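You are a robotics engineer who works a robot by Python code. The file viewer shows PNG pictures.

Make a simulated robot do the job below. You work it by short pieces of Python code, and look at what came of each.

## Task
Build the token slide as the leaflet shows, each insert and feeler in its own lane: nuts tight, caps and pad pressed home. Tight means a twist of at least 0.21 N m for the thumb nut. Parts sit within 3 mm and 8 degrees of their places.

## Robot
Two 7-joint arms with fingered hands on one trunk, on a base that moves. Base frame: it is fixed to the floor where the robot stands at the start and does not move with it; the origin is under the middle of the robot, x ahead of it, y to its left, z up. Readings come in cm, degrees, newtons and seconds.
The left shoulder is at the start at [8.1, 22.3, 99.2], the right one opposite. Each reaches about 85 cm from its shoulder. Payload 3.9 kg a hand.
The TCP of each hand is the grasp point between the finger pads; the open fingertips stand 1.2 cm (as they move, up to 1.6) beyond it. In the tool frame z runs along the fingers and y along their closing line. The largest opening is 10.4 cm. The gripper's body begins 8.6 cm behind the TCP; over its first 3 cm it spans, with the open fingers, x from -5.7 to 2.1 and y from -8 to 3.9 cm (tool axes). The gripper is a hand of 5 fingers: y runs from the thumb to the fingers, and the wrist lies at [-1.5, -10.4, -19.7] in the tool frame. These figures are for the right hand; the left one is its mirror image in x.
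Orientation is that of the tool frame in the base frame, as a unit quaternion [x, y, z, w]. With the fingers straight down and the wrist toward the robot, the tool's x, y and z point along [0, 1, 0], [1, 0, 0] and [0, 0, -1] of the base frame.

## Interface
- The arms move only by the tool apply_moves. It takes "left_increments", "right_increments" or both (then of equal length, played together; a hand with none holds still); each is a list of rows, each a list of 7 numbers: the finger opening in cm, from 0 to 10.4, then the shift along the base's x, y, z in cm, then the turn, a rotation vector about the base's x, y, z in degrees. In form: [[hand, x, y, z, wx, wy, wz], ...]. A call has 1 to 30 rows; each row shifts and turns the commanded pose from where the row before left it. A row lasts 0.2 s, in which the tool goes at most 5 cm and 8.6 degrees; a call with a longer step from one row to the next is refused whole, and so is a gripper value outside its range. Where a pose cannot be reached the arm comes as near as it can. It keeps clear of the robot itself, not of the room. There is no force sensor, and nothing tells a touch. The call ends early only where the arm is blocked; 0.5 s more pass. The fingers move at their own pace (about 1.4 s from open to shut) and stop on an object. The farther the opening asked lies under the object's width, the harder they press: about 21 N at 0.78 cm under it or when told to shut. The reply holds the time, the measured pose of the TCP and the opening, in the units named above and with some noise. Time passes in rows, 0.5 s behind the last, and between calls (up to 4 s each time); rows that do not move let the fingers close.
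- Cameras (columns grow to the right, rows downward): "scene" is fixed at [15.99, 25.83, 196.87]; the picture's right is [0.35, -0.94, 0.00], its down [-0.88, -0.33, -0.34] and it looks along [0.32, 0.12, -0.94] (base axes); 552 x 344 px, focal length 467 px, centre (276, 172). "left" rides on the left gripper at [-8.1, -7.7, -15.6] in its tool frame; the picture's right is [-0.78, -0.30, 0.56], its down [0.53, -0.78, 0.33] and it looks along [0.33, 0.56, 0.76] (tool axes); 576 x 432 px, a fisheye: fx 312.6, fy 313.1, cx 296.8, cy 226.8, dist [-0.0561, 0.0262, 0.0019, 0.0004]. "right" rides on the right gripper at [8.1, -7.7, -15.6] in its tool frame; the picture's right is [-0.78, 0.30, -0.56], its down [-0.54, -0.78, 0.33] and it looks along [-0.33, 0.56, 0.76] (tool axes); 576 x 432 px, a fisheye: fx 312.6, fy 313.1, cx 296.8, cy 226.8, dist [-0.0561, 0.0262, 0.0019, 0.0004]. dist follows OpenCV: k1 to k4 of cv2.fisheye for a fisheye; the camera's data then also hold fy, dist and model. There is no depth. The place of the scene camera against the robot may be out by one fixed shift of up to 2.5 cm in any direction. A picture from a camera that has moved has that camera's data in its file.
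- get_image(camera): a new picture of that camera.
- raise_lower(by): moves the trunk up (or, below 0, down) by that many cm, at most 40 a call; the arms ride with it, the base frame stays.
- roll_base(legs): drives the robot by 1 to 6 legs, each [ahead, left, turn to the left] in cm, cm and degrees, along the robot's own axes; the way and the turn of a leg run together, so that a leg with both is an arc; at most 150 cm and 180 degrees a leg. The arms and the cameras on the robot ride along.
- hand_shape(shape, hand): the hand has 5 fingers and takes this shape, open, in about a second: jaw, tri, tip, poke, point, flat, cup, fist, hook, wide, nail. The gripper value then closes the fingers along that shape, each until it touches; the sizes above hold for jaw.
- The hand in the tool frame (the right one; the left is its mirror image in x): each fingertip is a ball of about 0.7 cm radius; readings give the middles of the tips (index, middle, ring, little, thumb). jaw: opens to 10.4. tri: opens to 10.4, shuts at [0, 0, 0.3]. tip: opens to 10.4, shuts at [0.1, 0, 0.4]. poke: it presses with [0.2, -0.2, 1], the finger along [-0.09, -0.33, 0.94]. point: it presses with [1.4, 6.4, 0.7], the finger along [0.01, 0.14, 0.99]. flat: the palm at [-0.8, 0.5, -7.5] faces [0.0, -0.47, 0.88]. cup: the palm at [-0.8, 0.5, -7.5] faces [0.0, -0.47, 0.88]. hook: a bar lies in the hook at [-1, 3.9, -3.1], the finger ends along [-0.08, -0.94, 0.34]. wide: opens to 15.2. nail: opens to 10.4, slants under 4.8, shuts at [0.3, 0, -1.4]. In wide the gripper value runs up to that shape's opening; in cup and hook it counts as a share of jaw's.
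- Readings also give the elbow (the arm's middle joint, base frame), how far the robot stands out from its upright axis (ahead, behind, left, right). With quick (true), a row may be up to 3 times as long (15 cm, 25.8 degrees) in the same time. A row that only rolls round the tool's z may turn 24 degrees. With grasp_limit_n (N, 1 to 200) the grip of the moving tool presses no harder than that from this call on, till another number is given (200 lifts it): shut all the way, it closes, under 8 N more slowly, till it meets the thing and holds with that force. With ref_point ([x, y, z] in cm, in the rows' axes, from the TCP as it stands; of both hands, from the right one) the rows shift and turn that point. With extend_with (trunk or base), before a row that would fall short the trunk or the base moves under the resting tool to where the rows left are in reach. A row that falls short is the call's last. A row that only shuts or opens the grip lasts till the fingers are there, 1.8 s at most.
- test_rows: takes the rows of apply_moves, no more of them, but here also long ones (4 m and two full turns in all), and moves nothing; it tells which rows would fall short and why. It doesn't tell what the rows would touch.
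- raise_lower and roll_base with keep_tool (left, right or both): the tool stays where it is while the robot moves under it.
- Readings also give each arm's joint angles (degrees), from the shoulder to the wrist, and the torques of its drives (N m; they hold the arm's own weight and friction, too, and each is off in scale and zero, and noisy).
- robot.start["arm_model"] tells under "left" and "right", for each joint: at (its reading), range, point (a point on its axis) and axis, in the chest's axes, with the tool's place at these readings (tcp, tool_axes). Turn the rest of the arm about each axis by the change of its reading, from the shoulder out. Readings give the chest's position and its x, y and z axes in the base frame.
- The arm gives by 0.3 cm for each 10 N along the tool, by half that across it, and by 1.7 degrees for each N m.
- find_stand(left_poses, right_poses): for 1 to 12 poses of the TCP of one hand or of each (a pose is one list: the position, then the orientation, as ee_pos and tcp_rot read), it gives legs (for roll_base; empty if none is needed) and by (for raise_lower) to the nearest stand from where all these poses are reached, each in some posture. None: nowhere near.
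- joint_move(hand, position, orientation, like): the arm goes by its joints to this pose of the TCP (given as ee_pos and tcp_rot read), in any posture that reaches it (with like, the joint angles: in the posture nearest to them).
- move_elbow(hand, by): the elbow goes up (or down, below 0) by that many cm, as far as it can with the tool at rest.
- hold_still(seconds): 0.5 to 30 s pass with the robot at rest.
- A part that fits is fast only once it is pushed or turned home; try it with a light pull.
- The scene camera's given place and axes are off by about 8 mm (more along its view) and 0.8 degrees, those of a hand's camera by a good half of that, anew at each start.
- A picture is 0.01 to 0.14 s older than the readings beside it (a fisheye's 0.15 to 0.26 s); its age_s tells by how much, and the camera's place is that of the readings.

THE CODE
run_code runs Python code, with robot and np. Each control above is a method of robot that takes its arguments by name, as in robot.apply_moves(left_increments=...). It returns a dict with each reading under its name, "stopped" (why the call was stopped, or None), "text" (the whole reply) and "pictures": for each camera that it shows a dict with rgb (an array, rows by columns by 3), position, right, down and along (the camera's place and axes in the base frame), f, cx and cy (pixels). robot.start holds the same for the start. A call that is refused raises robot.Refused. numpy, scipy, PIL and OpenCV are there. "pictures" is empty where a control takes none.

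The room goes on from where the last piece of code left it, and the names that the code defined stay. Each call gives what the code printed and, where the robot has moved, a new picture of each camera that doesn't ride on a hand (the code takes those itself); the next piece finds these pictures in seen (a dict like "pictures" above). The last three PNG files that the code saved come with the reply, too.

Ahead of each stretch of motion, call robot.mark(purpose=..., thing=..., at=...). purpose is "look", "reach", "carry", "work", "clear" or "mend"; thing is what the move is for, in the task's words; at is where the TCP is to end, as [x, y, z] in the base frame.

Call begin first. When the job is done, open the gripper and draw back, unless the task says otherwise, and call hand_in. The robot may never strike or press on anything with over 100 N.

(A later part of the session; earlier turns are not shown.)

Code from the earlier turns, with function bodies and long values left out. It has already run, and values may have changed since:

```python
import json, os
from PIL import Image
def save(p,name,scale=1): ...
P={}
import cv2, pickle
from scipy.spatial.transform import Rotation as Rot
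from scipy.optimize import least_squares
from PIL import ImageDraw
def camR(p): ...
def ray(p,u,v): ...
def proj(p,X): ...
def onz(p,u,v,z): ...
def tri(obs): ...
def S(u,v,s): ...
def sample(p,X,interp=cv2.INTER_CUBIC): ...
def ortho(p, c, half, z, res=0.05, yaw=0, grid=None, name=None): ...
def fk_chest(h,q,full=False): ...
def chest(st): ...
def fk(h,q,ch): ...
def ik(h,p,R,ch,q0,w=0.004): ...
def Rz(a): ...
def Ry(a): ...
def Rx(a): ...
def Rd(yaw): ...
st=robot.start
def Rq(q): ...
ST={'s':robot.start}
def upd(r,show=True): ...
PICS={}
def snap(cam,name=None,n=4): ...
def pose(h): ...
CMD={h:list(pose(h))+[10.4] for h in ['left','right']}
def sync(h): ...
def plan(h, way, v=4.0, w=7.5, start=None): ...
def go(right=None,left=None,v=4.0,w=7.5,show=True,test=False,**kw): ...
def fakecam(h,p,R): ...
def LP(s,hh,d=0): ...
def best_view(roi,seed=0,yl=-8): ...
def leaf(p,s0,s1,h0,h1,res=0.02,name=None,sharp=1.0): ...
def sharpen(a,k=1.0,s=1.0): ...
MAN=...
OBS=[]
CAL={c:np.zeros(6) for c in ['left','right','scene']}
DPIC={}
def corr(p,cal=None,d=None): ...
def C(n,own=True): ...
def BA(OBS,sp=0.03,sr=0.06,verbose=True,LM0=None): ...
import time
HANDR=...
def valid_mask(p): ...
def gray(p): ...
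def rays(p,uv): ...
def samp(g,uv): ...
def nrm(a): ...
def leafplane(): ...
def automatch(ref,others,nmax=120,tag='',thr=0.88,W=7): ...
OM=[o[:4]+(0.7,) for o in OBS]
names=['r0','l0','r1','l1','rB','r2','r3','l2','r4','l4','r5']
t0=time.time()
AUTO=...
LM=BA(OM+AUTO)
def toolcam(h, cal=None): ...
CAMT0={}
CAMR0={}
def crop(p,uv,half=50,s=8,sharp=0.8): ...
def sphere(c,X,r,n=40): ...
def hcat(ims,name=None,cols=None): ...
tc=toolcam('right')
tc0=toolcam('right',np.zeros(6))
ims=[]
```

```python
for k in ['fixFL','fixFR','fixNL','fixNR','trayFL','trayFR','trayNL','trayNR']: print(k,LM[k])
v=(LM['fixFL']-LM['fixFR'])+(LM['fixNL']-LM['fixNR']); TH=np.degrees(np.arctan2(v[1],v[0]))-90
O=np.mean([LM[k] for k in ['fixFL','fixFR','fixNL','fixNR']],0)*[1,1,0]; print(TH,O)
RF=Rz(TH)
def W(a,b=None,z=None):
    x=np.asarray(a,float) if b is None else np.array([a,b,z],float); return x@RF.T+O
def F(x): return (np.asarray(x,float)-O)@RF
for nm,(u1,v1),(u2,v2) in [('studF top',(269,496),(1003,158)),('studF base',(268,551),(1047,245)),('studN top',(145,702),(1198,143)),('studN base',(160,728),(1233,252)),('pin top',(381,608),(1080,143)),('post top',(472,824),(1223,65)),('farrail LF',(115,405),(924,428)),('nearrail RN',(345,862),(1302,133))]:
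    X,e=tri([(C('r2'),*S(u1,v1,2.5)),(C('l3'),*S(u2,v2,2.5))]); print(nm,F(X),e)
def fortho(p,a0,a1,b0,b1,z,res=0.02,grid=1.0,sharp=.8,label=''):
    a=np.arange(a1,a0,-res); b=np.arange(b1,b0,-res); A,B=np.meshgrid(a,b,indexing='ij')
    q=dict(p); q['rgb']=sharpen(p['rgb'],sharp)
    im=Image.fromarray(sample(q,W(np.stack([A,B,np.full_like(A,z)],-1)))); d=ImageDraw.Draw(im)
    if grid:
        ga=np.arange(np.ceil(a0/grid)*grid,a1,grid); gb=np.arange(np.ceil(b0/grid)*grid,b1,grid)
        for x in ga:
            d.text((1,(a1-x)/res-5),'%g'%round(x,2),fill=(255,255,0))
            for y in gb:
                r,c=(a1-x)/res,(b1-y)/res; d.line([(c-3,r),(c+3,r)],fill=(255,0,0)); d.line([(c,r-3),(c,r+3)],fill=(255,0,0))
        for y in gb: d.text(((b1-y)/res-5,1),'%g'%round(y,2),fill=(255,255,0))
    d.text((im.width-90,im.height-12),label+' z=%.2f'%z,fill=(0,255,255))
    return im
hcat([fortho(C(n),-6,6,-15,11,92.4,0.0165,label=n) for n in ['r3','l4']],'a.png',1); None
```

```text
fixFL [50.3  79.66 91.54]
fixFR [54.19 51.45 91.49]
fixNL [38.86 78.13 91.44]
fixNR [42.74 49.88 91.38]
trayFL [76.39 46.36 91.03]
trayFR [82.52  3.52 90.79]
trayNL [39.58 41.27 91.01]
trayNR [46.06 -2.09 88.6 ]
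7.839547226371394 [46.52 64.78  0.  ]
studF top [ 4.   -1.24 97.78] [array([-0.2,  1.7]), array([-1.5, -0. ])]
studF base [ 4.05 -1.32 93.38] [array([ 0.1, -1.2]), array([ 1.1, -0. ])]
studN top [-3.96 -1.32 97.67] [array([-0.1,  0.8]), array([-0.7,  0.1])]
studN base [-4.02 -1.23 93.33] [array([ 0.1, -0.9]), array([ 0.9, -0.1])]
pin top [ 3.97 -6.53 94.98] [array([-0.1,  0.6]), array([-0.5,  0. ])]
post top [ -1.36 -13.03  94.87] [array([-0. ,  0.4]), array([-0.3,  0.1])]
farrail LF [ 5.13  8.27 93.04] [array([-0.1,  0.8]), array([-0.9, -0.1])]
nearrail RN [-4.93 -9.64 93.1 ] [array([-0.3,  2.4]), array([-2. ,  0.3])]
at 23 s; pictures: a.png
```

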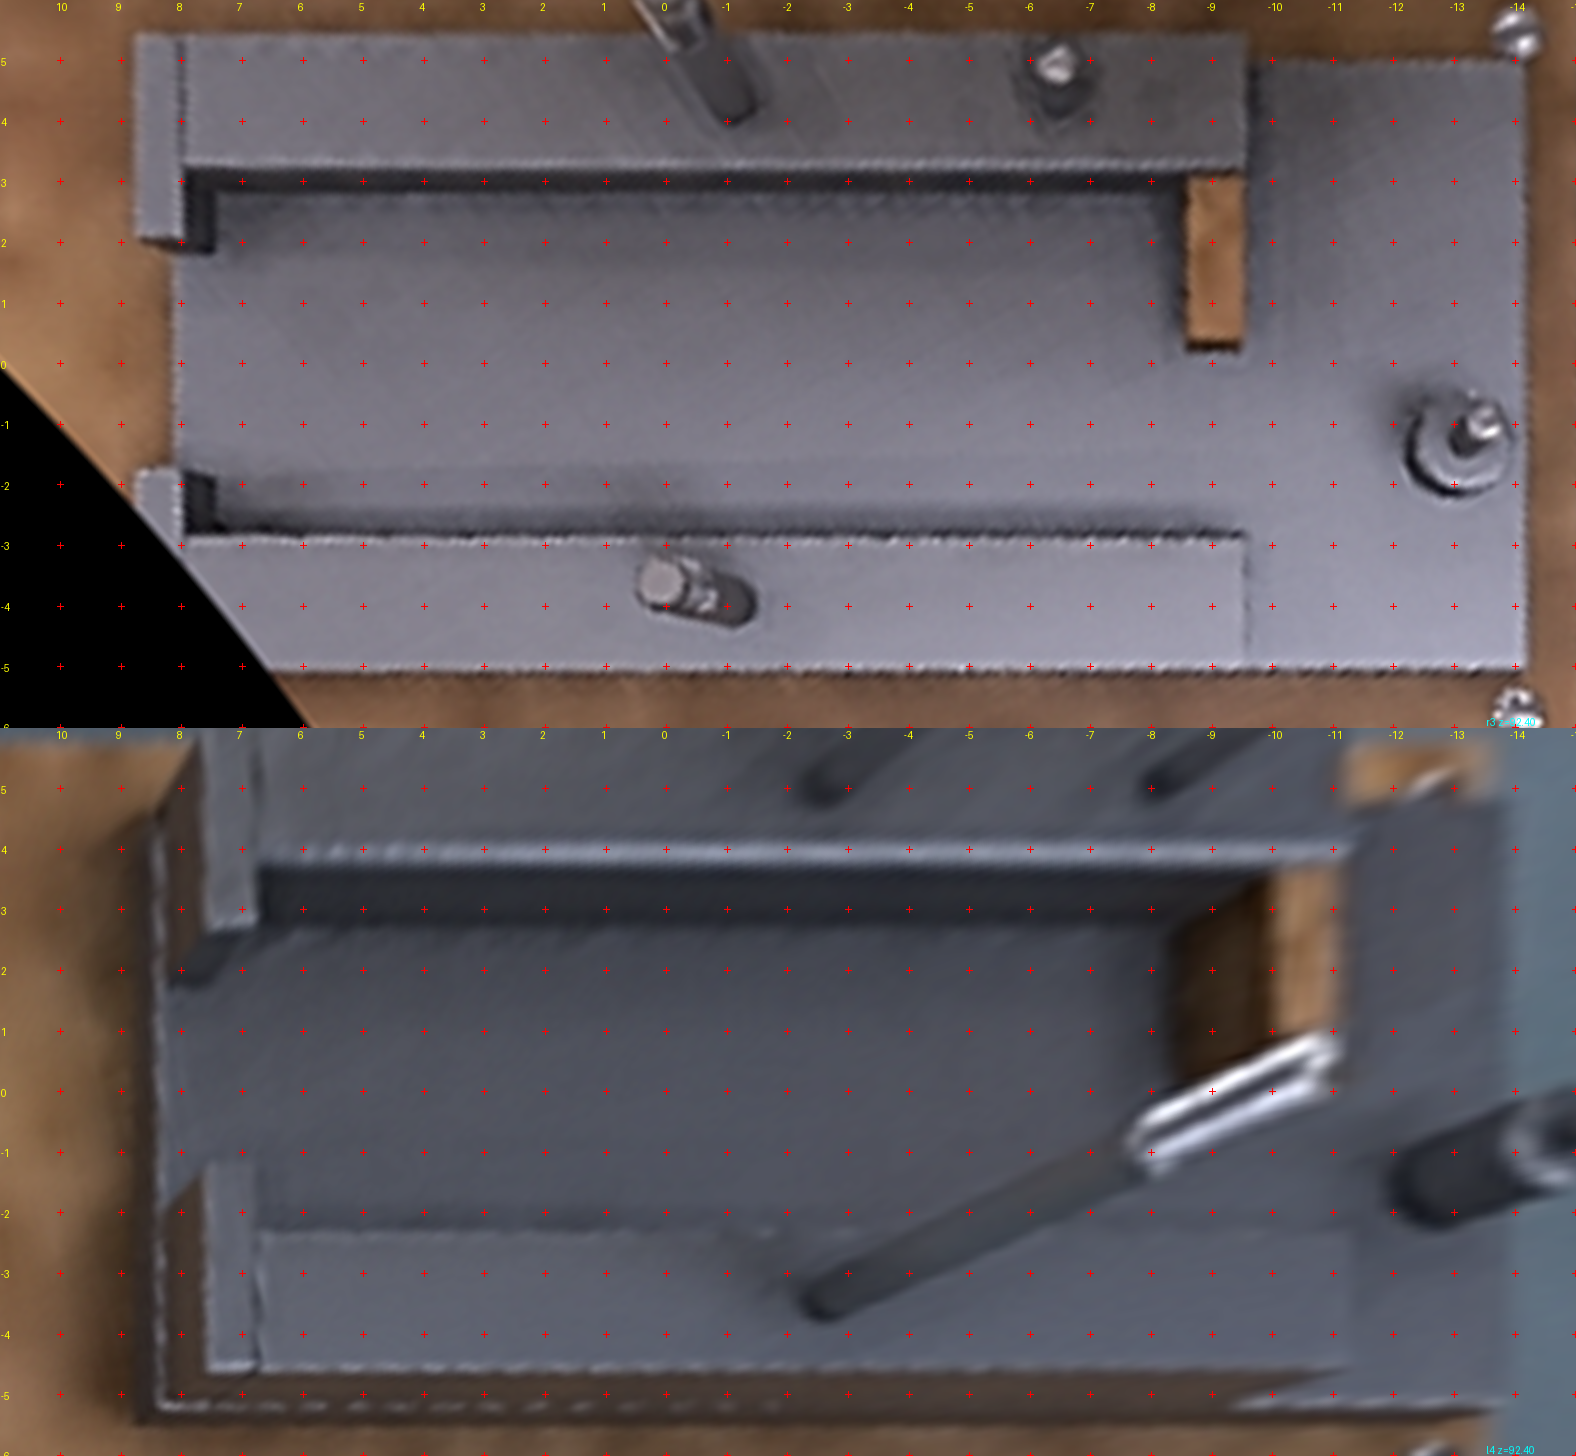

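```python
print([F(LM[k]) for k in ['nutA','nutB','spA','spB','pawl','rackF','rackN','linkF','linkN','blueF','blueN','sprL','sprR']])
print(F([75.5,24,93]))
hcat([fortho(C(n),19,28,-56,-32,93,0.016,label=n) for n in ['r5','r4','r0']],'a.png',1); 
hcat([fortho(C(n),-6,6,-15,11,93.25,0.0165,label=n) for n in ['r3','l4']],'b.png',1); None
```

```text
[array([ 19.94, -25.85,  92.33]), array([ 11.98, -47.5 ,  92.25]), array([ 15.99, -36.8 ,  92.16]), array([ -7.36, -57.65,  92.27]), array([  7.58, -42.04,  91.72]), array([ 10.66, -36.22,  91.88]), array([  7.65, -35.94,  91.91]), array([  6.32, -51.19,  92.26]), array([ -1.65, -50.85,  92.04]), array([  8.76, -59.15,  91.55]), array([  1.01, -57.28,  91.43]), array([ 14.07, -55.83,  91.46]), array([ 16.25, -62.89,  91.62])]
[ 23.14 -44.35  93.  ]
at 23 s; pictures: a.png, b.png
```

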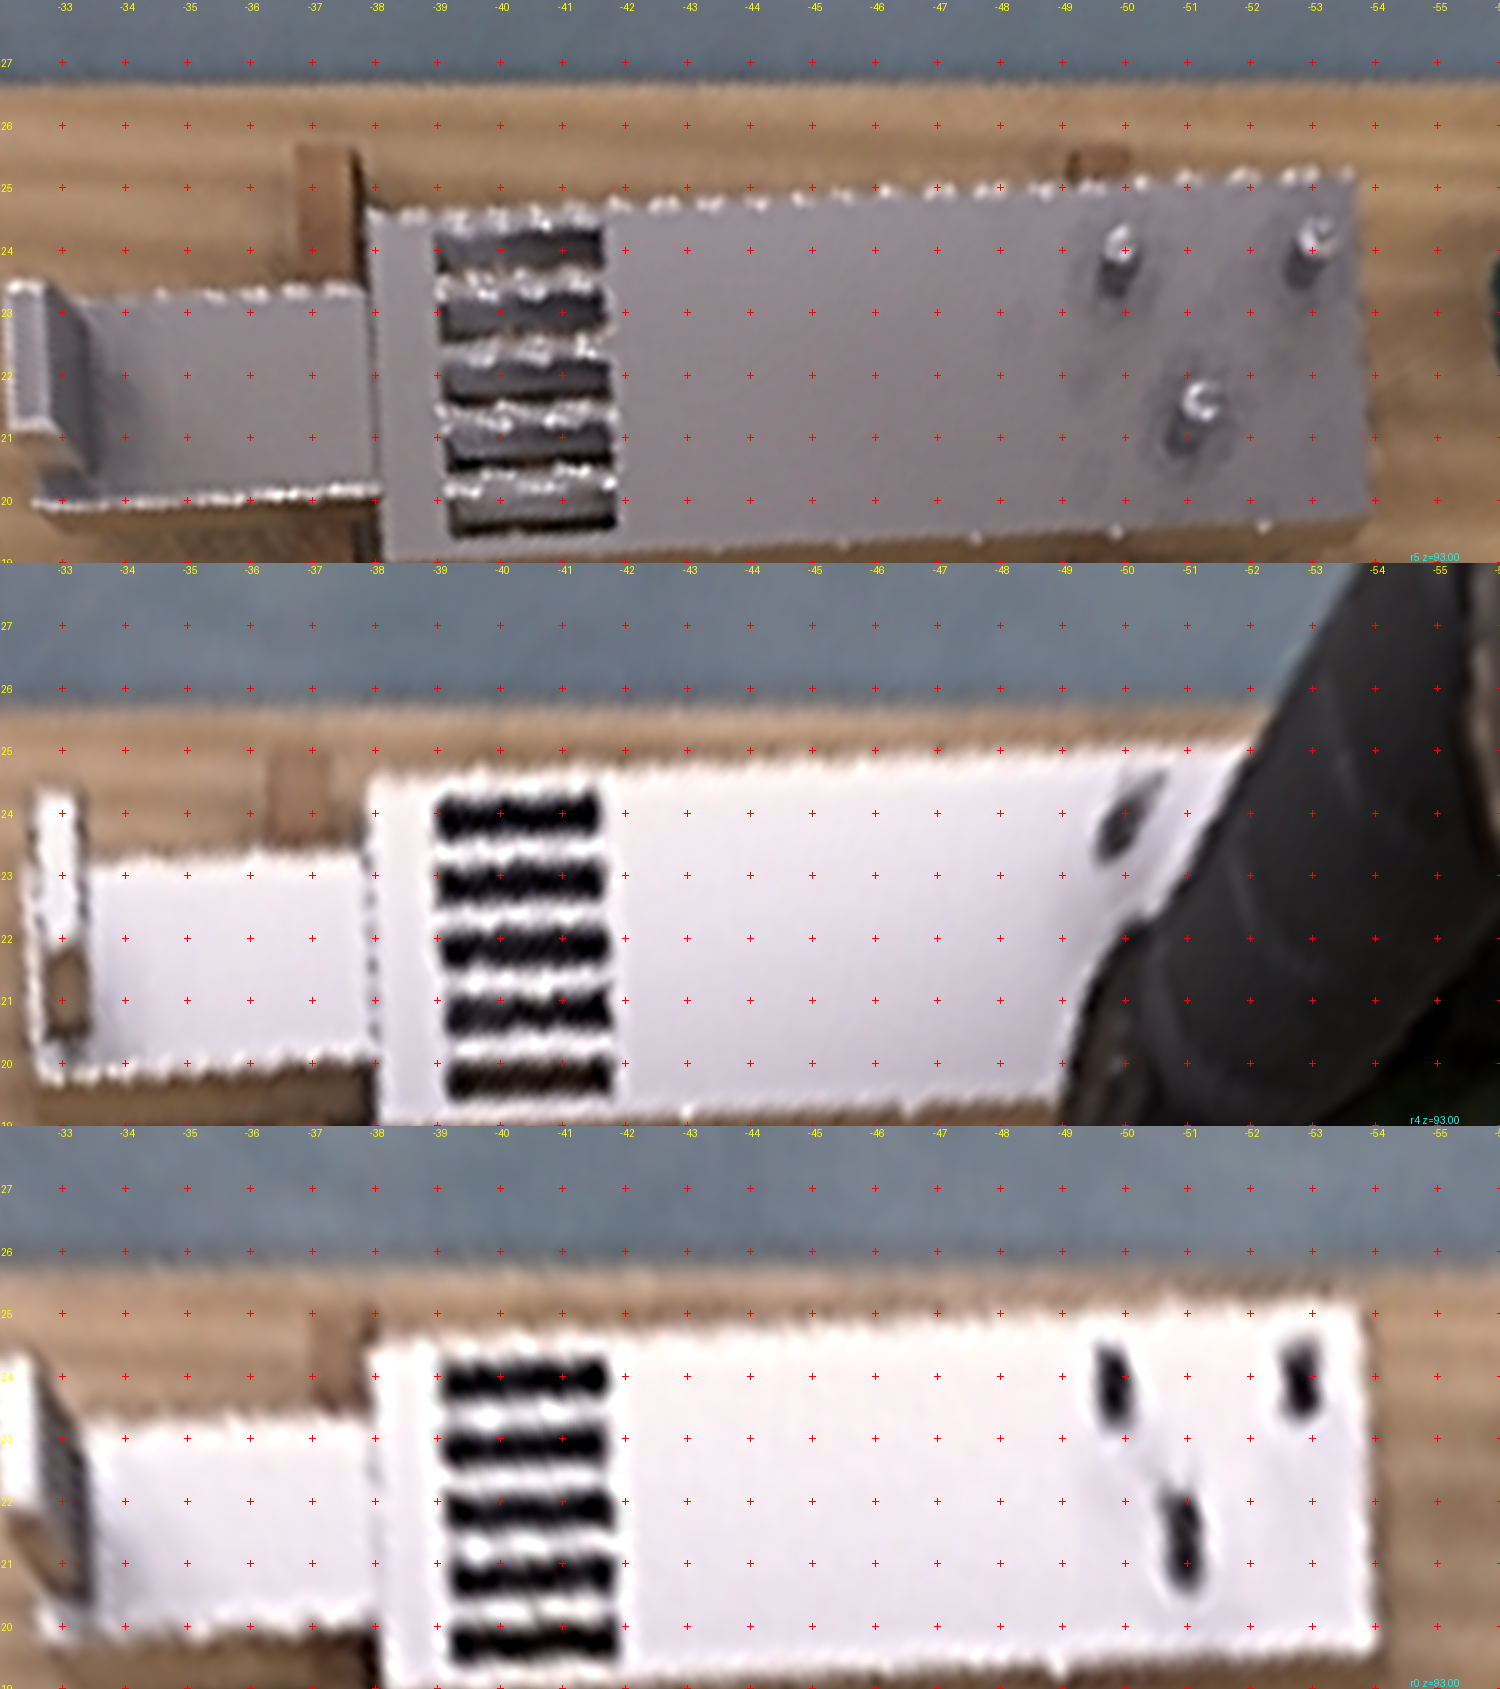

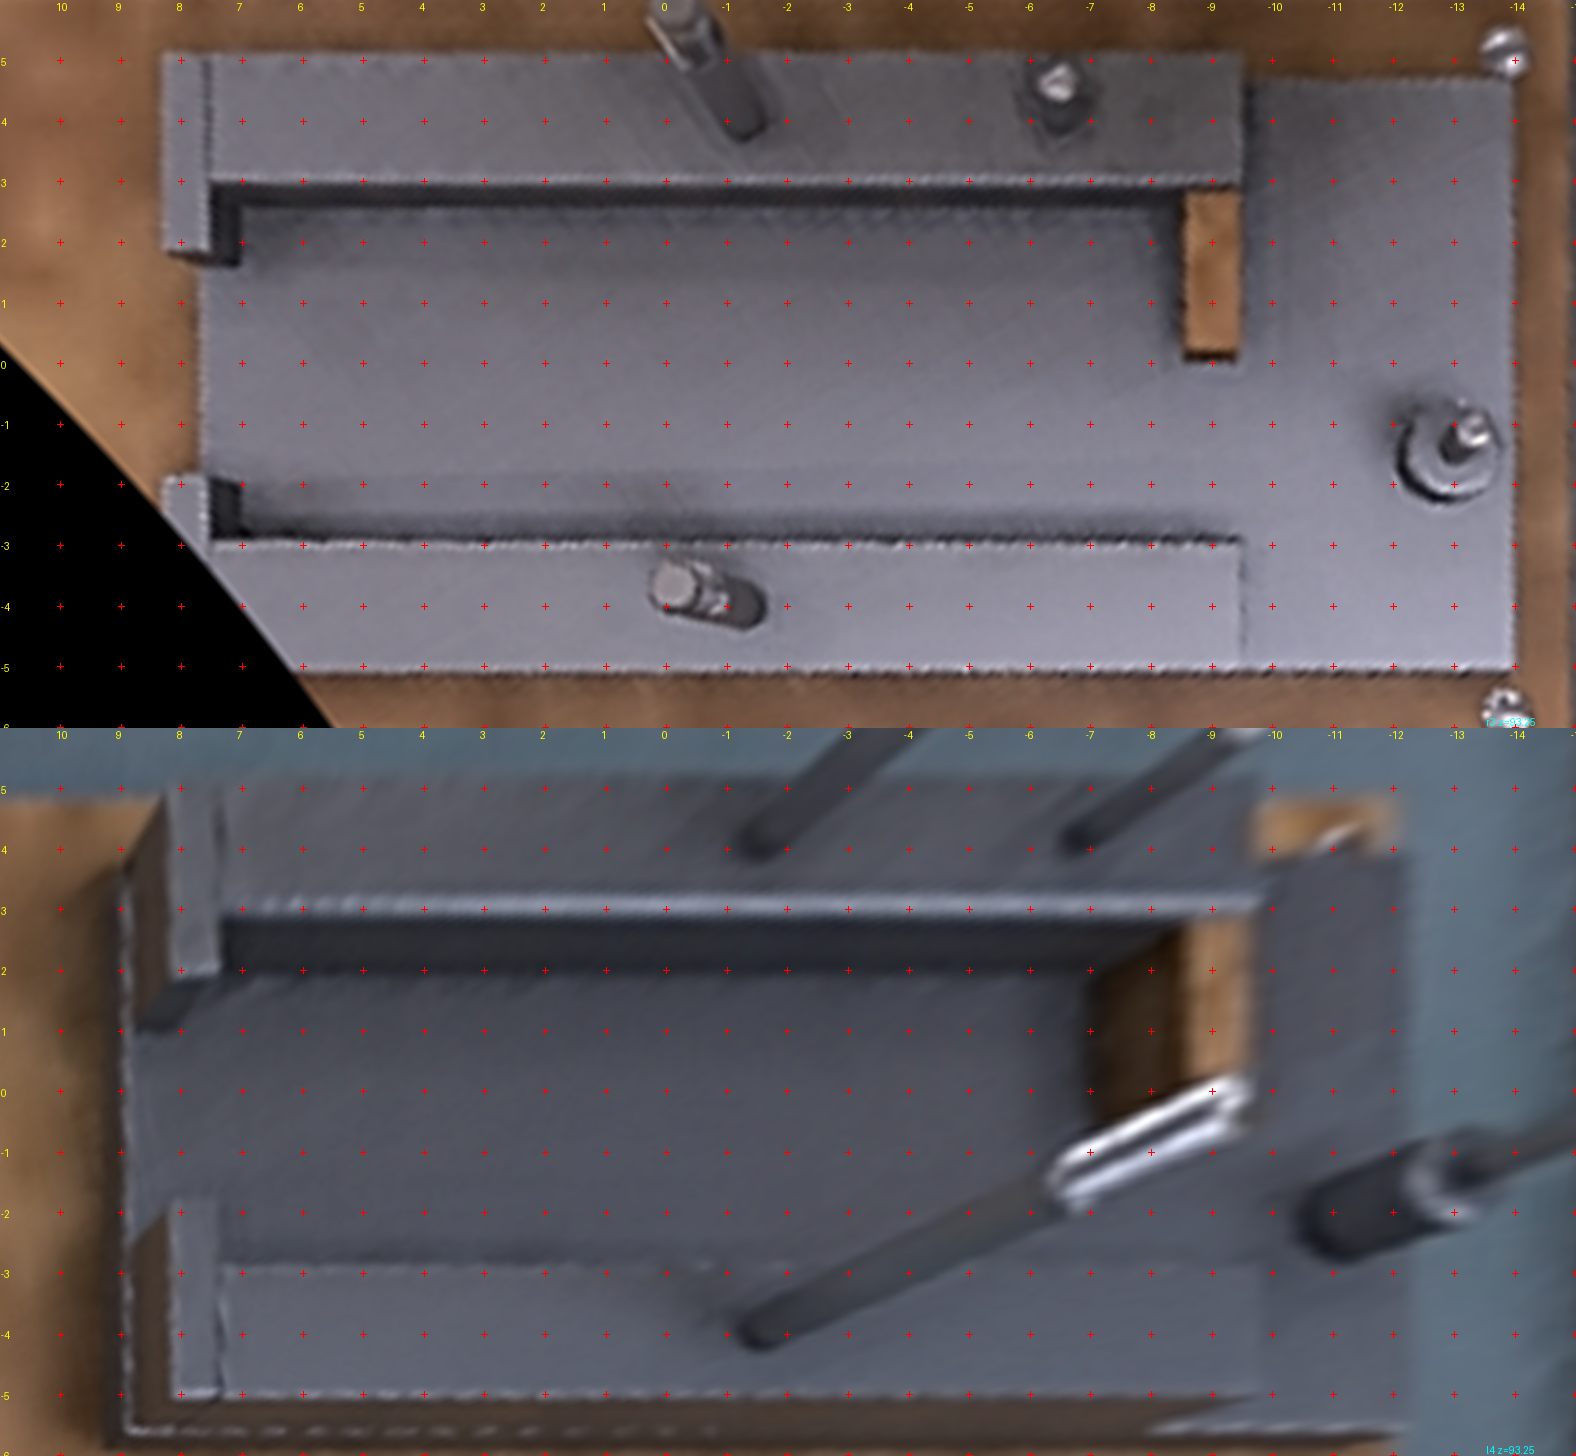

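```python
def seg(p,q,n=None,m=0.12):
    p=np.array(p,float);q=np.array(q,float); L=np.linalg.norm(q-p); n=n or max(3,int(L/0.15)); t=np.linspace(m/L,1-m/L,n)[:,None]
    return p+t*(q-p)
def circ(c,r,a0=0,a1=360,n=36):
    t=np.radians(np.linspace(a0,a1,n)); return np.array(c,float)+r*np.stack([np.cos(t),np.sin(t),0*t],1)
def rgbf(p):
    if 'f3' not in p: p['f3']=cv2.GaussianBlur(p['rgb'].astype(np.float32),(0,0),0.5)
    return p['f3']
def edgefit(model,x0,views,free=None,rng=2.0,iters=5,prior=None,verbose=True,minG=2.0):
    # model(x,view name)-> list of polylines (world); views: dict name->cam
    x=np.array(x0,float); free=list(range(len(x))) if free is None else free
    for it in range(iters):
        data=[]; R_=rng if it<2 else min(rng,1.3)
        for n,c in views.items():
            im=rgbf(c)
            for k,pl in enumerate(model(x,n)):
                uv=proj(c,pl); t=np.gradient(uv,axis=0); t/=np.linalg.norm(t,axis=1,keepdims=True)+1e-9; nr=np.stack([-t[:,1],t[:,0]],1)
                s=np.arange(-R_-.5,R_+.51,.125); q=(uv[:,None]+nr[:,None]*s[None,:,None]).astype(np.float32)
                v=cv2.remap(im,q[...,0],q[...,1],cv2.INTER_CUBIC); g=np.linalg.norm(v[:,8:]-v[:,:-8],axis=2); sc=s[4:-4]
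                j=np.argmax(g*np.exp(-(sc/(2*R_))**2),1); gm=g[np.arange(len(j)),j]; ok=(j>0)&(j<len(sc)-1)&(gm>minG)&(uv[:,0]>3)&(uv[:,0]<im.shape[1]-3)&(uv[:,1]>3)&(uv[:,1]<im.shape[0]-3)
                data.append((n,k,uv+nr*sc[j][:,None],nr,ok*np.sqrt(np.minimum(gm/25,1))))
        def f(y):
            xx=x.copy(); xx[free]=y; M={n:model(xx,n) for n in views}
            r=[((proj(views[n],M[n][k])-e)*nr).sum(1)*w for n,k,e,nr,w in data]
            pr=(y-np.array(x0)[free])/(np.array(prior,float)[free] if prior is not None else 50)*0.3
            return np.concatenate(r+[pr])
        r=least_squares(f,x[free],loss='soft_l1',f_scale=0.3,x_scale=0.1); x[free]=r.x
    if verbose:
        cov=np.linalg.pinv(r.jac.T@r.jac); print('fit',np.round(x,3),'sd',np.round(np.sqrt(np.diag(cov))*.5,3),'rms %.2f'%np.sqrt(np.mean(r.fun**2)))
    return x
def overlay(c,pls,cen=None,half=None,size=760,sharp=.8,cols=None,label=''):
    U=np.concatenate([proj(c,p) for p in pls])
    if cen is None: cen=(U.min(0)+U.max(0))/2
    elif len(cen)==3: cen=proj(c,np.array(cen,float))
    half=half or max(18,(U.max(0)-U.min(0)).max()/2+8)
    im,f=crop(c,cen,half,size/2/half,sharp); d=ImageDraw.Draw(im)
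    for k,p in enumerate(pls): d.line([tuple(x) for x in f(proj(c,p))],fill=(cols[k] if cols else (255,0,0)))
    d.text((3,3),label,fill=(0,255,255))
    return im
def T2(x,pts):  # x=(a,b,z,yaw) in the plate frame
    return W(np.asarray(pts,float)@Rz(x[3]).T+np.array(x[:3]))
def m_slide(x,n):
    L,Wd,Hw=x[4:7]; w=Wd/2; h=Hw/2
    E=[seg((w,0,0),(w,-L,0),60),seg((-w,0,0),(-w,-L,0),60),seg((w,-L,0),(-w,-L,0),30),seg((w,0,0),(h,0,0),8),seg((-w,0,0),(-h,0,0),8),seg((h,0,0),(h,4,0),20),seg((-h,0,0),(-h,4,0),20)]
    if n=='r4': E=[seg((w,0,0),(w,-10,0),60),seg((-w,0,0),(-w,-10,0),60)]+E[3:]
    return [T2(x,e) for e in E]
for vs in (['r5'],['r5','r4','r0','l0']):
    xs=edgefit(m_slide,[21.85,-38,93,2.2,15.85,5.6,3.4],{n:C(n) for n in vs},free=[0,1,3,4,5,6] if len(vs)==1 else None)
def m_chan(x,n):
    bs,bb,z,zb,af,an,yaw=x
    E=[seg((2.8,bs,z),(1.85,bs,z),8),seg((-2.8,bs,z),(-1.85,bs,z),8),seg((0.1,bb,zb),(2.7,bb,zb),14),seg((af,7,z),(af,-9,z),50),seg((an,7,z),(an,-9,z),50),
       seg((2.8,bs+.8,z),(1.85,bs+.8,z),8),seg((0.1,bb-1,zb),(2.7,bb-1,zb),14)]
    return [W(e@Rz(yaw).T) for e in E]
xc=edgefit(m_chan,[7.5,-8.55,93.35,93.3,5.1,-5.1,0],{n:C(n) for n in ['r3','r2','r1','l4','l1']},rng=1.5)
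hcat([overlay(C('r5'),m_slide(xs,'r5'),size=850),overlay(C('r3'),m_chan(xc,'r3'),size=850)],'a.png'); None
```

```text
fit [ 21.78 -37.99  93.     2.67  15.84   5.62   3.43] sd [0.01 0.02 0.06 0.02 0.01 0.02] rms 0.26
fit [ 21.85 -37.97  92.87   2.61  15.91   5.64   3.44] sd [0.01 0.01 0.02 0.04 0.02 0.01 0.02] rms 0.21
fit [ 7.49 -8.5  93.35 93.31  5.1  -5.08  0.07] sd [0.01 0.01 0.01 0.01 0.01 0.   0.04] rms 0.24
at 23 s; pictures: a.png
```

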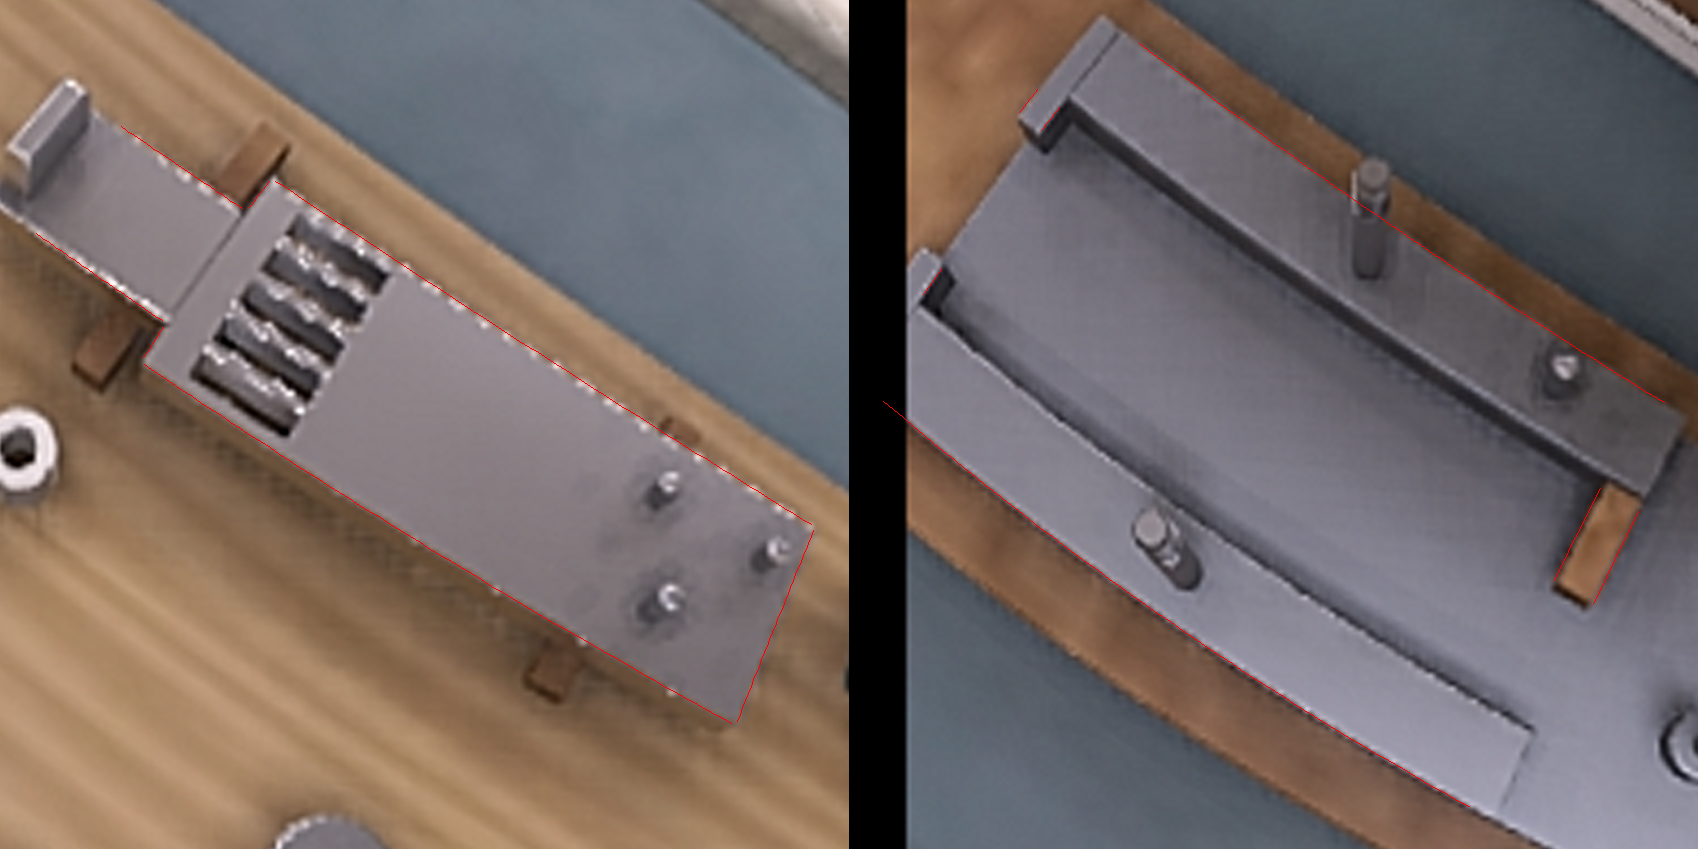

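```python
ALLOBS=OM+AUTO
def byland():
    d={}
    for o in ALLOBS:
        if '_' in o[1] and o[1] in LM and o[4]<0.4: d.setdefault(o[1],[]).append(o)
    return d
BYL=byland()
def localize(n,verbose=True,W_=7,passes=(6,1.5)):
    p=PICS[n]; gray(p); lc,lnn=leafplane(); cs={m:C(m) for m in {o[0] for l in BYL.values() for o in l} if m!=n}
    du=np.stack(np.meshgrid(np.arange(-W_,W_+1),np.arange(-W_,W_+1)),-1).astype(float)
    d=DPIC.get(n,np.zeros(6)).copy(); h,w=p['g'].shape; ob=[]
    for rg in passes:
        c=corr(p,d=d); ob=[]
        for l,os_ in BYL.items():
            X=LM[l]; uv=proj(c,X)
            if not(10<uv[0]<w-10 and 10<uv[1]<h-10) or p['m'][int(uv[1]),int(uv[0])]==0: continue
            os_=[o for o in os_ if o[0]!=n]
            if not os_: continue
            v=c['position']-X; L=np.linalg.norm(v)
            o=max(os_,key=lambda o:(v@(cs[o[0]]['position']-X))/L/np.linalg.norm(cs[o[0]]['position']-X)-0.25*abs(np.log(np.linalg.norm(cs[o[0]]['position']-X)/L))+0.03*(cs[o[0]]['cam']==p['cam']))
            cr=cs[o[0]]; nn=lnn if abs((X-lc)@lnn)<1 and X[1]>51 else np.array([0,0,1.])
            D=rays(c,du+uv); XX=c['position']+D*(((X-c['position'])@nn)/(D@nn))[...,None]
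            qr=proj(cr,XX); qr+=np.array(o[2:4])-qr[W_,W_]; T=nrm(samp(gray(PICS[o[0]]),qr)); s=np.zeros(2)
            if rg>2:
                big=cv2.getRectSubPix(p['g'],(2*W_+1+2*rg,)*2,tuple(map(float,uv))); m=cv2.matchTemplate(big,T.astype(np.float32),cv2.TM_CCOEFF_NORMED)
                _,mx,_,ml=cv2.minMaxLoc(m)
                if mx<.8: continue
                s=np.array(ml,float)-rg
            q=du+uv
            for it in range(6):
                I=nrm(samp(p['g'],np.array([q+s,q+s+[.3,0],q+s-[.3,0],q+s+[0,.3],q+s-[0,.3]])))
                Jx=np.stack([(I[1]-I[2]).ravel(),(I[3]-I[4]).ravel()],1)/.6; H=Jx.T@Jx
                ds=np.linalg.solve(H+1e-6*np.eye(2),Jx.T@(T-I[0]).ravel()); s+=np.clip(ds,-1,1)
                if np.abs(ds).max()<.01: break
            nc=(I[0]*T).sum(); ev=np.linalg.eigvalsh(H)[0]
            if nc>.86 and np.linalg.norm(s)<rg+.5 and ev>.01: ob.append((n,l,*(uv+s),float(np.clip(0.15+1.5*(1-nc)+0.004/ev,0.15,0.7))))
        if len(ob)<5: print('localize: only',len(ob)); break
        X=np.array([LM[o[1]] for o in ob]); U=np.array([o[2:4] for o in ob]); sg=np.array([o[4] for o in ob])
        f=lambda y:np.r_[((proj(corr(p,d=y),X)-U)/sg[:,None]).ravel(),y/np.array([.12]*3+[.2]*3)]
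        r=least_squares(f,d,loss='soft_l1'); r=least_squares(f,r.x,loss='cauchy',f_scale=1.2); d=r.x
    DPIC[n]=d
    if len(ob)>=5:
        e=np.linalg.norm(proj(corr(p,d=d),X)-U,axis=1); p['obs']=[o for o,ee in zip(ob,e) if ee<1.0]
        if verbose: print(n,'landmarks',len(ob),'med %.2f'%np.median(e),'d',d,'sd',np.sqrt(np.diag(np.linalg.inv(r.jac.T@r.jac)))[:3])
    return C(n)
def tcp_of(c):
    t=toolcam(c['cam']); R=camR(c)@camR(t).T; return c['position']-R@t['position'],R
def shot(n,h='right',k=10,verbose=True):
    p=snap(h,n,k); p['st']={a:b for a,b in ST['s'].items() if a not in('pictures','text')}; p['cmd']=[np.copy(x) for x in CMD[h]]; DPIC.pop(n,None)
    c=localize(n,verbose); t,R=tcp_of(c)
    if h=='right':
        ERR[0]=t-CMD[h][0]; ERR[1]=R@CMD[h][1].T
        if verbose: print(' tcp(F)',F(t),'yaw(F) %.2f'%(np.degrees(np.arctan2(R[1,1],R[0,1]))-TH),'z axis(F)',np.round(np.degrees(RF.T@R[:,2])[:2],2),'seen-cmd',ERR[0],Rot.from_matrix(ERR[1]).as_rotvec(degrees=True),'seen-read',t-pose(h)[0])
    return c
ERR=[np.zeros(3),np.eye(3)]
HOLD=(None,None,None)
def RdF(y): return Rd(TH+y)
def fix(p,R=None): return (np.array(p)-ERR[0], None if R is None else ERR[1].T@R)
gp=T2(xs,[0,-5.4,0]); print(gp,F(gp))
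robot.mark(purpose='reach',thing='slide',at=list(gp))
go(right=[(gp+[0,0,4.5],RdF(2.6),7.6),HOLD,HOLD],v=3)
print(ST['s']['right_fingertips'])
c=shot('r6'); save(dict(rgb=sharpen(c['rgb'],.6)),'right.png',2.5)
```

```text
[74.33 24.84 92.87] [ 22.1  -43.36  92.87]
right t 24.6 pos [74.41 24.9  97.52] err [0.08 0.06 0.15] roterr [ 0.09 -0.07  0.11] w 7.83 q [ 71.  63. -72.  94.  58. -62.  40.] elb [ 42.   1. 117.]
[[0.9, 4.53, 0.4], [-0.9, 4.44, 0.42], [-2.51, -0.76, -5.63], [-3.72, -0.82, -6.19], [-0.05, -4.62, 0.32]]
r6 landmarks 49 med 0.47 d [ 0.25  0.29  0.04 -0.09  0.41 -0.56] sd [0.04 0.02 0.03]
 tcp(F) [ 22.23 -43.13  97.42] yaw(F) 2.29 z axis(F) [-0.3  -0.08] seen-cmd [0.11 0.24 0.06] [-0.12  0.28 -0.31] seen-read [ 0.02  0.18 -0.1 ]
at 25 s; pictures: scene, right.png
```

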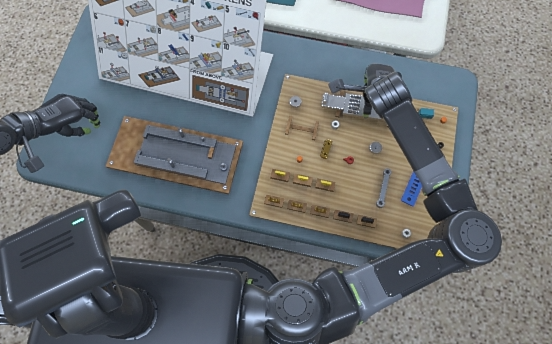

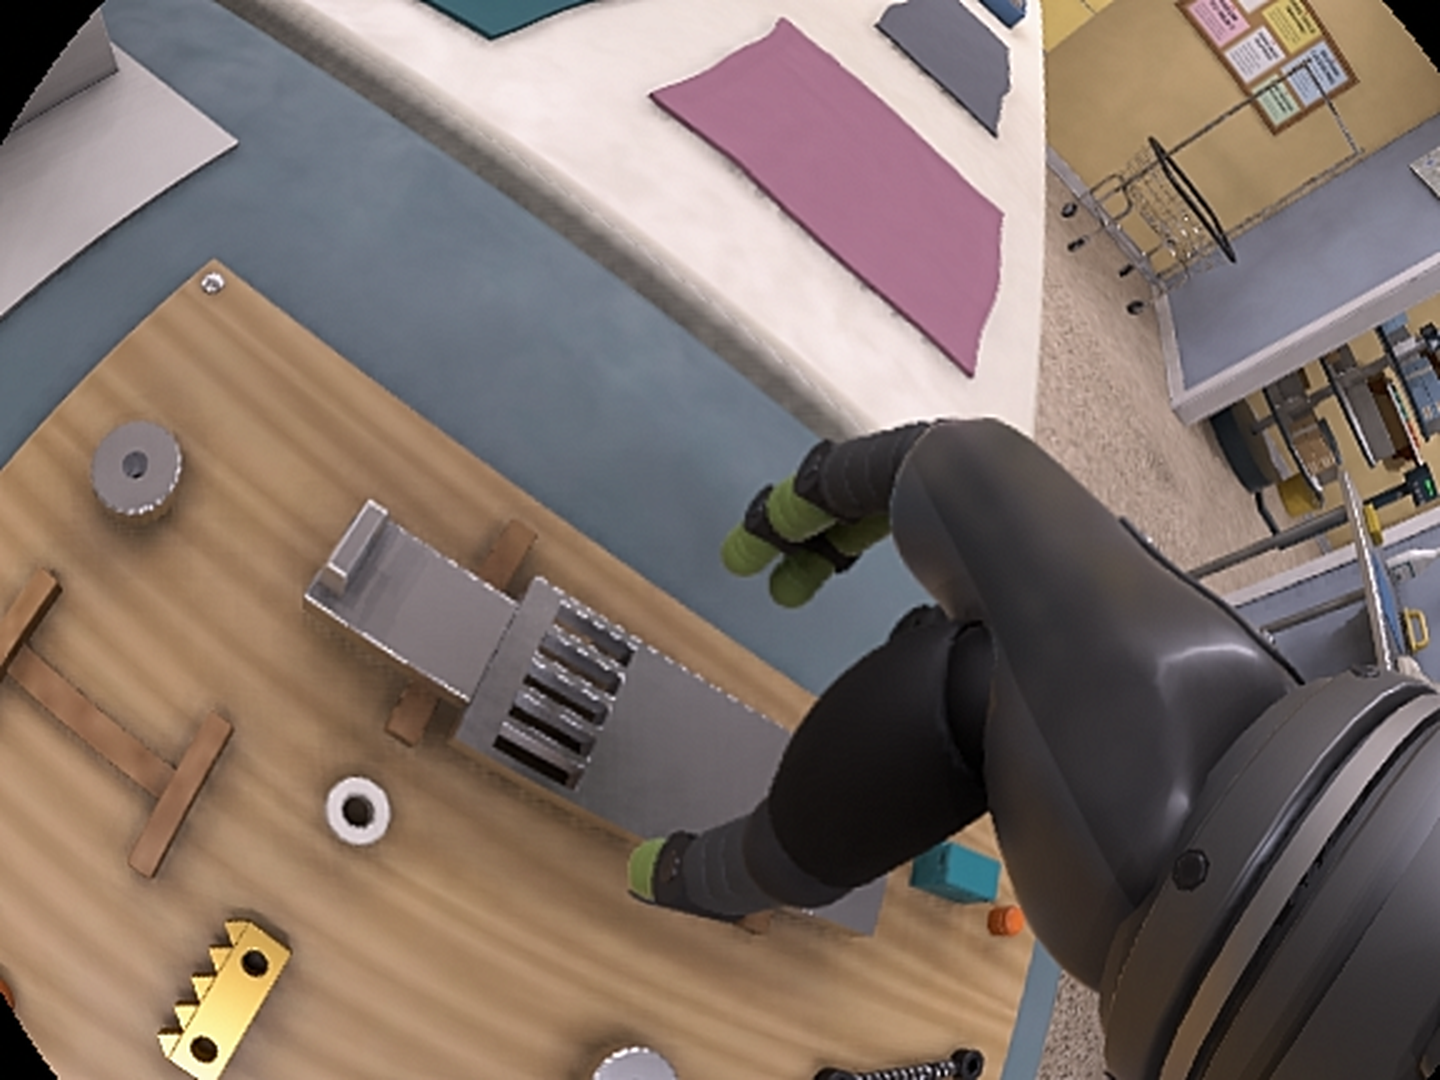

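```python
LN={}
def automatch(ref,others,nmax=100,nfar=50,tag='',thr=0.88,W=7):
    for n in [ref]+others: gray(PICS[n])
    pr=C(ref); cs={n:C(n) for n in others}; g=pr['g']; lc,lnn=leafplane(); Z=np.array([0,0,1.])
    pts=cv2.goodFeaturesToTrack(g,900,0.001,9,mask=cv2.erode(pr['m'],np.ones((15,15))),blockSize=7)[:,0]
    du=np.stack(np.meshgrid(np.arange(-W,W+1),np.arange(-W,W+1)),-1).astype(float); out=[]; k=0; cnt={'leaf':0,'tab':0,'far':0}; lim={'leaf':40,'tab':nmax,'far':nfar}
    for (u,v) in pts:
        uv=du+[u,v]; D=rays(pr,uv); o=pr['position']; d=D[W,W]; T=nrm(samp(g,uv))
        t=((lc-o)@lnn)/(d@lnn); X=o+t*d; Xt=F(o+d*(91-o[2])/d[2]) if d[2]<-.1 else np.ones(3)*999
        if t>0 and 90.5<X[2]<116 and 52.5<X[1]<92: hyp=[(lc+lnn*e,lnn) for e in (-.4,0,.4)]; kind='leaf'
        elif t>0 and 88<X[2]<118 and 50<X[1]<95: continue
        elif -11<Xt[0]<30 and -69<Xt[1]<18: hyp=[(np.array([0,0,z]),Z) for z in np.arange(90.2,94,.25)]; kind='tab'
        elif Xt[0]<5 or (d[:2]@[1,0])<-.1: continue
        else:
            kind='far'; nh=-d*[1,1,0]; nh/=np.linalg.norm(nh); hyp=[(o+d/w,nh) for w in np.linspace(1/900,1/150,14)]
            if d[2]<-.15: hyp+=[(np.array([0,0,z]),Z) for z in [0]+list(np.arange(70,96,1.0))]
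        if cnt[kind]>=lim[kind]: continue
        XX=np.array([o+D*(((c-o)@n)/(D@n))[...,None] for c,n in hyp]); sc_=[];UV={}
        for n,c in cs.items():
            q=proj(c,XX); cen=q[:,W,W]; h,w=c['m'].shape
            ok=(cen[:,0]>8)&(cen[:,0]<w-8)&(cen[:,1]>8)&(cen[:,1]<h-8); ok[ok]=c['m'][cen[ok,1].astype(int),cen[ok,0].astype(int)]>0
            if not ok.any(): continue
            UV[n]=(q,ok); sc_.append(np.maximum((nrm(samp(c['g'],np.clip(q,-50,700)))*T).sum((1,2))*ok,.5))
        if not UV: continue
        b=np.argmax(np.sum(sc_,0)); ob=[]; name='%s%s_%d'%(tag,ref,k)
        for n,(q,ok) in UV.items():
            if not ok[b]: continue
            q=q[b]; s=np.zeros(2); gg=cs[n]['g']
            if np.linalg.svd(np.array([q[W,-1]-q[W,0],q[-1,W]-q[0,W]])/(2*W))[1][1]<0.55: continue
            for it in range(8):
                I=nrm(samp(gg,np.array([q+s,q+s+[.3,0],q+s-[.3,0],q+s+[0,.3],q+s-[0,.3]])))
                Jx=np.stack([(I[1]-I[2]).ravel(),(I[3]-I[4]).ravel()],1)/.6; H=Jx.T@Jx
                ds=np.linalg.solve(H+1e-6*np.eye(2),Jx.T@(T-I[0]).ravel()); s+=np.clip(ds,-1,1)
                if np.abs(ds).max()<.01: break
            nc=(I[0]*T).sum(); ev=np.linalg.eigvalsh(H)[0]
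            if nc>(thr if kind!='far' else .93) and np.linalg.norm(s)<3 and ev>0.012: ob.append((n,name,*(q[W,W]+s),float(np.clip(0.12+2.5*(1-nc)+0.004/ev,0.15,0.7))))
        if len(ob)>=(1 if kind!='far' else 2): out+=ob+[(ref,name,float(u),float(v),0.15)]; k+=1; cnt[kind]+=1; LN[name]=hyp[b][1]; LM[name]=XX[b,W,W]
    return out
def rebuild(names,refs,verbose=True):
    global AUTO,ALLOBS,BYL,LM
    AUTO=[]
    for ref in refs: AUTO+=automatch(ref,[n for n in names if n!=ref])
    ALLOBS=OM+AUTO; LM=BA(ALLOBS,sp=0.06,sr=0.1,LM0=LM,verbose=False); prune(verbose)
def prune(verbose=True):
    global ALLOBS,BYL,LM
    cs={n:C(n) for n in {o[0] for o in ALLOBS}}
    ALLOBS=[o for o in ALLOBS if o[1] in LM and ('_' not in o[1] or np.linalg.norm(proj(cs[o[0]],LM[o[1]])-o[2:4])<0.6)]
    LM=BA(ALLOBS,sp=0.06,sr=0.1,LM0=LM,verbose=verbose); BYL=byland()
import re
DPIC['r6']=np.zeros(6)
for n,l in dict(r4=4,l3=4,rB=2,r2=2).items(): PICS[n]['loose']=l
names=['r0','l0','r1','l1','rB','r2','r3','l2','r4','l4','r5','r6']
t0=time.time(); rebuild(names,['r0','l0','r1','l1','r3','r4','l4','r5','r6']); print(time.time()-t0)
im=Image.fromarray(PICS['r6']['rgb']).resize((1152,864)); d=ImageDraw.Draw(im); c=C('r6')
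for o in ALLOBS:
    if o[0]=='r6': q=np.array(o[2:4]); e=proj(c,LM[o[1]])-q; d.ellipse([*(2*q-2),*(2*q+2)],outline='red'); d.line([*(2*q),*(2*q+40*e)],fill='yellow')
im.save('a.png')
```

```text
cost 1198.6 n 4826 iters 12
left [-0.04 -0.26  0.37 -0.46  0.09  0.1 ] [0.2  0.1  0.13 0.09 0.08 0.07]
right [ 0.31  0.13 -0.51  0.05  0.05  0.1 ] [0.1  0.17 0.17 0.08 0.08 0.07]
scene [ 0.02  0.36 -0.23 -0.1  -0.31  0.  ] 
l0 491 med 0.09 [-0.09 -0.   -0.    0.08 -0.01  0.03]
l1 354 med 0.06 [ 0.05 -0.07  0.03 -0.03 -0.01 -0.08]
l2 223 med 0.07 [-0.01  0.09  0.03  0.08  0.02 -0.09]
l3 6 med 0.19 [ 0.05  0.    0.06 -0.2  -0.14  0.59]
l4 217 med 0.05 [ 0.05 -0.03 -0.05 -0.11  0.11  0.07]
r0 349 med 0.05 [-0.02  0.03  0.03 -0.06 -0.12  0.1 ]
r1 588 med 0.07 [-0.05 -0.2   0.07 -0.01 -0.03  0.15]
r2 452 med 0.08 [-0.11  0.06  0.15  0.04 -0.07  0.08]
r3 454 med 0.05 [ 0.03  0.02 -0.1  -0.   -0.04  0.07]
r4 455 med 0.07 [-0.06  0.49  0.01  0.05  0.01 -0.02]
r5 349 med 0.08 [-0.05 -0.01  0.    0.1  -0.03  0.1 ]
r6 179 med 0.04 [ 0.15  0.16 -0.01 -0.04  0.26 -0.47]
rB 160 med 0.10 [-0.07 -0.1  -0.18 -0.13 -0.01  0.03]
s2 20 med 0.27 [-0. -0.  0.  0.  0.  0.]
106.46878027915955
Traceback (most recent call last):
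  File "code31", line 57, in <module>
    if o[0]=='r6': q=np.array(o[2:4]); e=proj(c,LM[o[1]])-q; d.ellipse([*(2*q-2),*(2*q+2)],outline='red'); d.line([*(2*q),*(2*q+40*e)],fill='yellow')
                                                ~~^^^^^^
KeyError: 'r6_12'
at 25 s; pictures: none, as the robot has not moved
```

```python
ALLOBS=[o for o in ALLOBS if o[1] in LM]; BYL=byland()
def localize(n,verbose=True,W_=7,passes=(6,1.5)):
    p=PICS[n]; gray(p); cs={m:C(m) for m in {o[0] for l in BYL.values() for o in l} if m!=n}
    du=np.stack(np.meshgrid(np.arange(-W_,W_+1),np.arange(-W_,W_+1)),-1).astype(float)
    d=DPIC.get(n,np.zeros(6)).copy(); h,w=p['g'].shape; ob=[]
    for rg in passes:
        c=corr(p,d=d); ob=[]
        for l,os_ in BYL.items():
            X=LM[l]; uv=proj(c,X)
            if not(10<uv[0]<w-10 and 10<uv[1]<h-10) or p['m'][int(uv[1]),int(uv[0])]==0: continue
            os_=[o for o in os_ if o[0]!=n]
            if len(os_)<2: continue
            v=c['position']-X; L=np.linalg.norm(v); V=np.array([cs[o[0]]['position'] for o in os_])-X; LL=np.linalg.norm(V,axis=1); ca=V@v/L/LL
            if np.linalg.norm(v)<150 and np.min((V/LL[:,None])@(V/LL[:,None]).T)>0.997 and ca.max()<0.995: continue
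            o=os_[int(np.argmax(ca-0.25*np.abs(np.log(LL/L))+0.03*np.array([cs[o[0]]['cam']==p['cam'] for o in os_])))]
            cr=cs[o[0]]; nn=LN[l]
            D=rays(c,du+uv); XX=c['position']+D*(((X-c['position'])@nn)/(D@nn))[...,None]
            qr=proj(cr,XX); qr+=np.array(o[2:4])-qr[W_,W_]; T=nrm(samp(gray(PICS[o[0]]),np.clip(qr,-50,700))); s=np.zeros(2)
            if rg>2:
                big=cv2.getRectSubPix(p['g'],(2*W_+1+2*rg,)*2,tuple(map(float,uv))); m=cv2.matchTemplate(big,T.astype(np.float32),cv2.TM_CCOEFF_NORMED)
                _,mx,_,ml=cv2.minMaxLoc(m)
                if mx<.8: continue
                s=np.array(ml,float)-rg
            q=du+uv
            for it in range(6):
                I=nrm(samp(p['g'],np.array([q+s,q+s+[.3,0],q+s-[.3,0],q+s+[0,.3],q+s-[0,.3]])))
                Jx=np.stack([(I[1]-I[2]).ravel(),(I[3]-I[4]).ravel()],1)/.6; H=Jx.T@Jx
                ds=np.linalg.solve(H+1e-6*np.eye(2),Jx.T@(T-I[0]).ravel()); s+=np.clip(ds,-1,1)
                if np.abs(ds).max()<.01: break
            nc=(I[0]*T).sum(); ev=np.linalg.eigvalsh(H)[0]
            if nc>.88 and np.linalg.norm(s)<rg+.5 and ev>.01: ob.append((n,l,*(uv+s),float(np.clip(0.12+2.5*(1-nc)+0.004/ev,0.15,0.7))))
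        if len(ob)<5: print('localize: only',len(ob)); break
        X=np.array([LM[o[1]] for o in ob]); U=np.array([o[2:4] for o in ob]); sg=np.array([o[4] for o in ob])
        f=lambda y:np.r_[((proj(corr(p,d=y),X)-U)/sg[:,None]).ravel(),y/np.array([.2]*3+[.3]*3)]
        r=least_squares(f,d,loss='soft_l1'); r=least_squares(f,r.x,loss='cauchy',f_scale=1.2); d=r.x
    DPIC[n]=d
    if len(ob)>=5:
        e=np.linalg.norm(proj(corr(p,d=d),X)-U,axis=1); p['obs']=[o for o,ee in zip(ob,e) if ee<1.0]
        if verbose: print(n,'landmarks',len(ob),'near',int((np.linalg.norm(X-c['position'],axis=1)<45).sum()),'med %.2f'%np.median(e),'d',d,'sd',np.sqrt(np.diag(np.linalg.inv(r.jac.T@r.jac)))[:3])
    return C(n)
def m_slide(x,n):
    L,Wd,Hw=x[4:7]; w=Wd/2; h=Hw/2
    E=[seg((w,0,0),(w,-L,0),60),seg((-w,0,0),(-w,-L,0),60),seg((w,-L,0),(-w,-L,0),30),seg((w,0,0),(h,0,0),8),seg((-w,0,0),(-h,0,0),8),seg((h,0,0),(h,4,0),20),seg((-h,0,0),(-h,4,0),20)]
    if n=='r4': E=[seg((w,0,0),(w,-10,0),60),seg((-w,0,0),(-w,-10,0),60)]+E[3:]
    if n=='r6': E=[seg((w,0,0),(w,-8,0),60),seg((-w,0,0),(-w,-5.5,0),40)]+E[3:]
    return [T2(x,e) for e in E]
xs=edgefit(m_slide,xs,{n:C(n) for n in ['r5','r6']})
xs2=edgefit(m_slide,xs,{n:C(n) for n in ['r5','r6','r4','r0','l0']})
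xc=edgefit(m_chan,xc,{n:C(n) for n in ['r3','r2','r1','l4','l1']},rng=1.5)
def relook(n):
    c=C(n); t,R=tcp_of(c); cm=PICS[n]['cmd']; ERR[0]=t-cm[0]; ERR[1]=R@cm[1].T
    print(' tcp(F)',F(t),'yaw(F) %.2f'%(np.degrees(np.arctan2(R[1,1],R[0,1]))-TH),'z axis(F)',np.round(np.degrees(RF.T@R[:,2])[:2],2),'seen-cmd',ERR[0],Rot.from_matrix(ERR[1]).as_rotvec(degrees=True))
relook('r6')
tc=toolcam('right'); ims=[]
for n,tips in [('r6',ST['s']['right_fingertips'])]:
    for k in (0,4):
        ims.append(overlay(dict(tc,rgb=PICS[n]['rgb']),[sphere(tc,np.array(t,float),.7) for t in tips],cen=np.array(tips[k],float),half=28,size=500))
ims.append(overlay(C('r6'),m_slide(xs,'r6'),size=700))
hcat(ims,'a.png'); None
```

```text
fit [ 21.85 -37.98  92.59   2.63  16.24   5.66   3.43] sd [0.03 0.02 0.07 0.05 0.04 0.02 0.02] rms 0.22
fit [ 21.81 -38.29  92.73   2.56  15.88   5.62   3.41] sd [0.01 0.01 0.01 0.04 0.01 0.01 0.01] rms 0.21
fit [ 7.21 -8.78 93.22 93.19  5.1  -5.09  0.06] sd [0.01 0.01 0.01 0.01 0.01 0.01 0.04] rms 0.24
 tcp(F) [ 22.17 -43.22  97.4 ] yaw(F) 2.38 z axis(F) [-0.14 -0.05] seen-cmd [0.06 0.15 0.03] [-0.07  0.13 -0.22]
at 25 s; pictures: none, as the robot has not moved
```

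```python
print(os.getcwd(),os.listdir('.'))
hcat(ims,'ov1.png'); None
```

```text
/workdir/runs/start0 ['now.json', '.link', '.new', 'a.png', '.mark', 'c.png', 'scene.png', '.shown', 'printed.txt', 'left.png', 'pics', 'b.png', 'right.png']
at 25 s; pictures: none, as the robot has not moved
```

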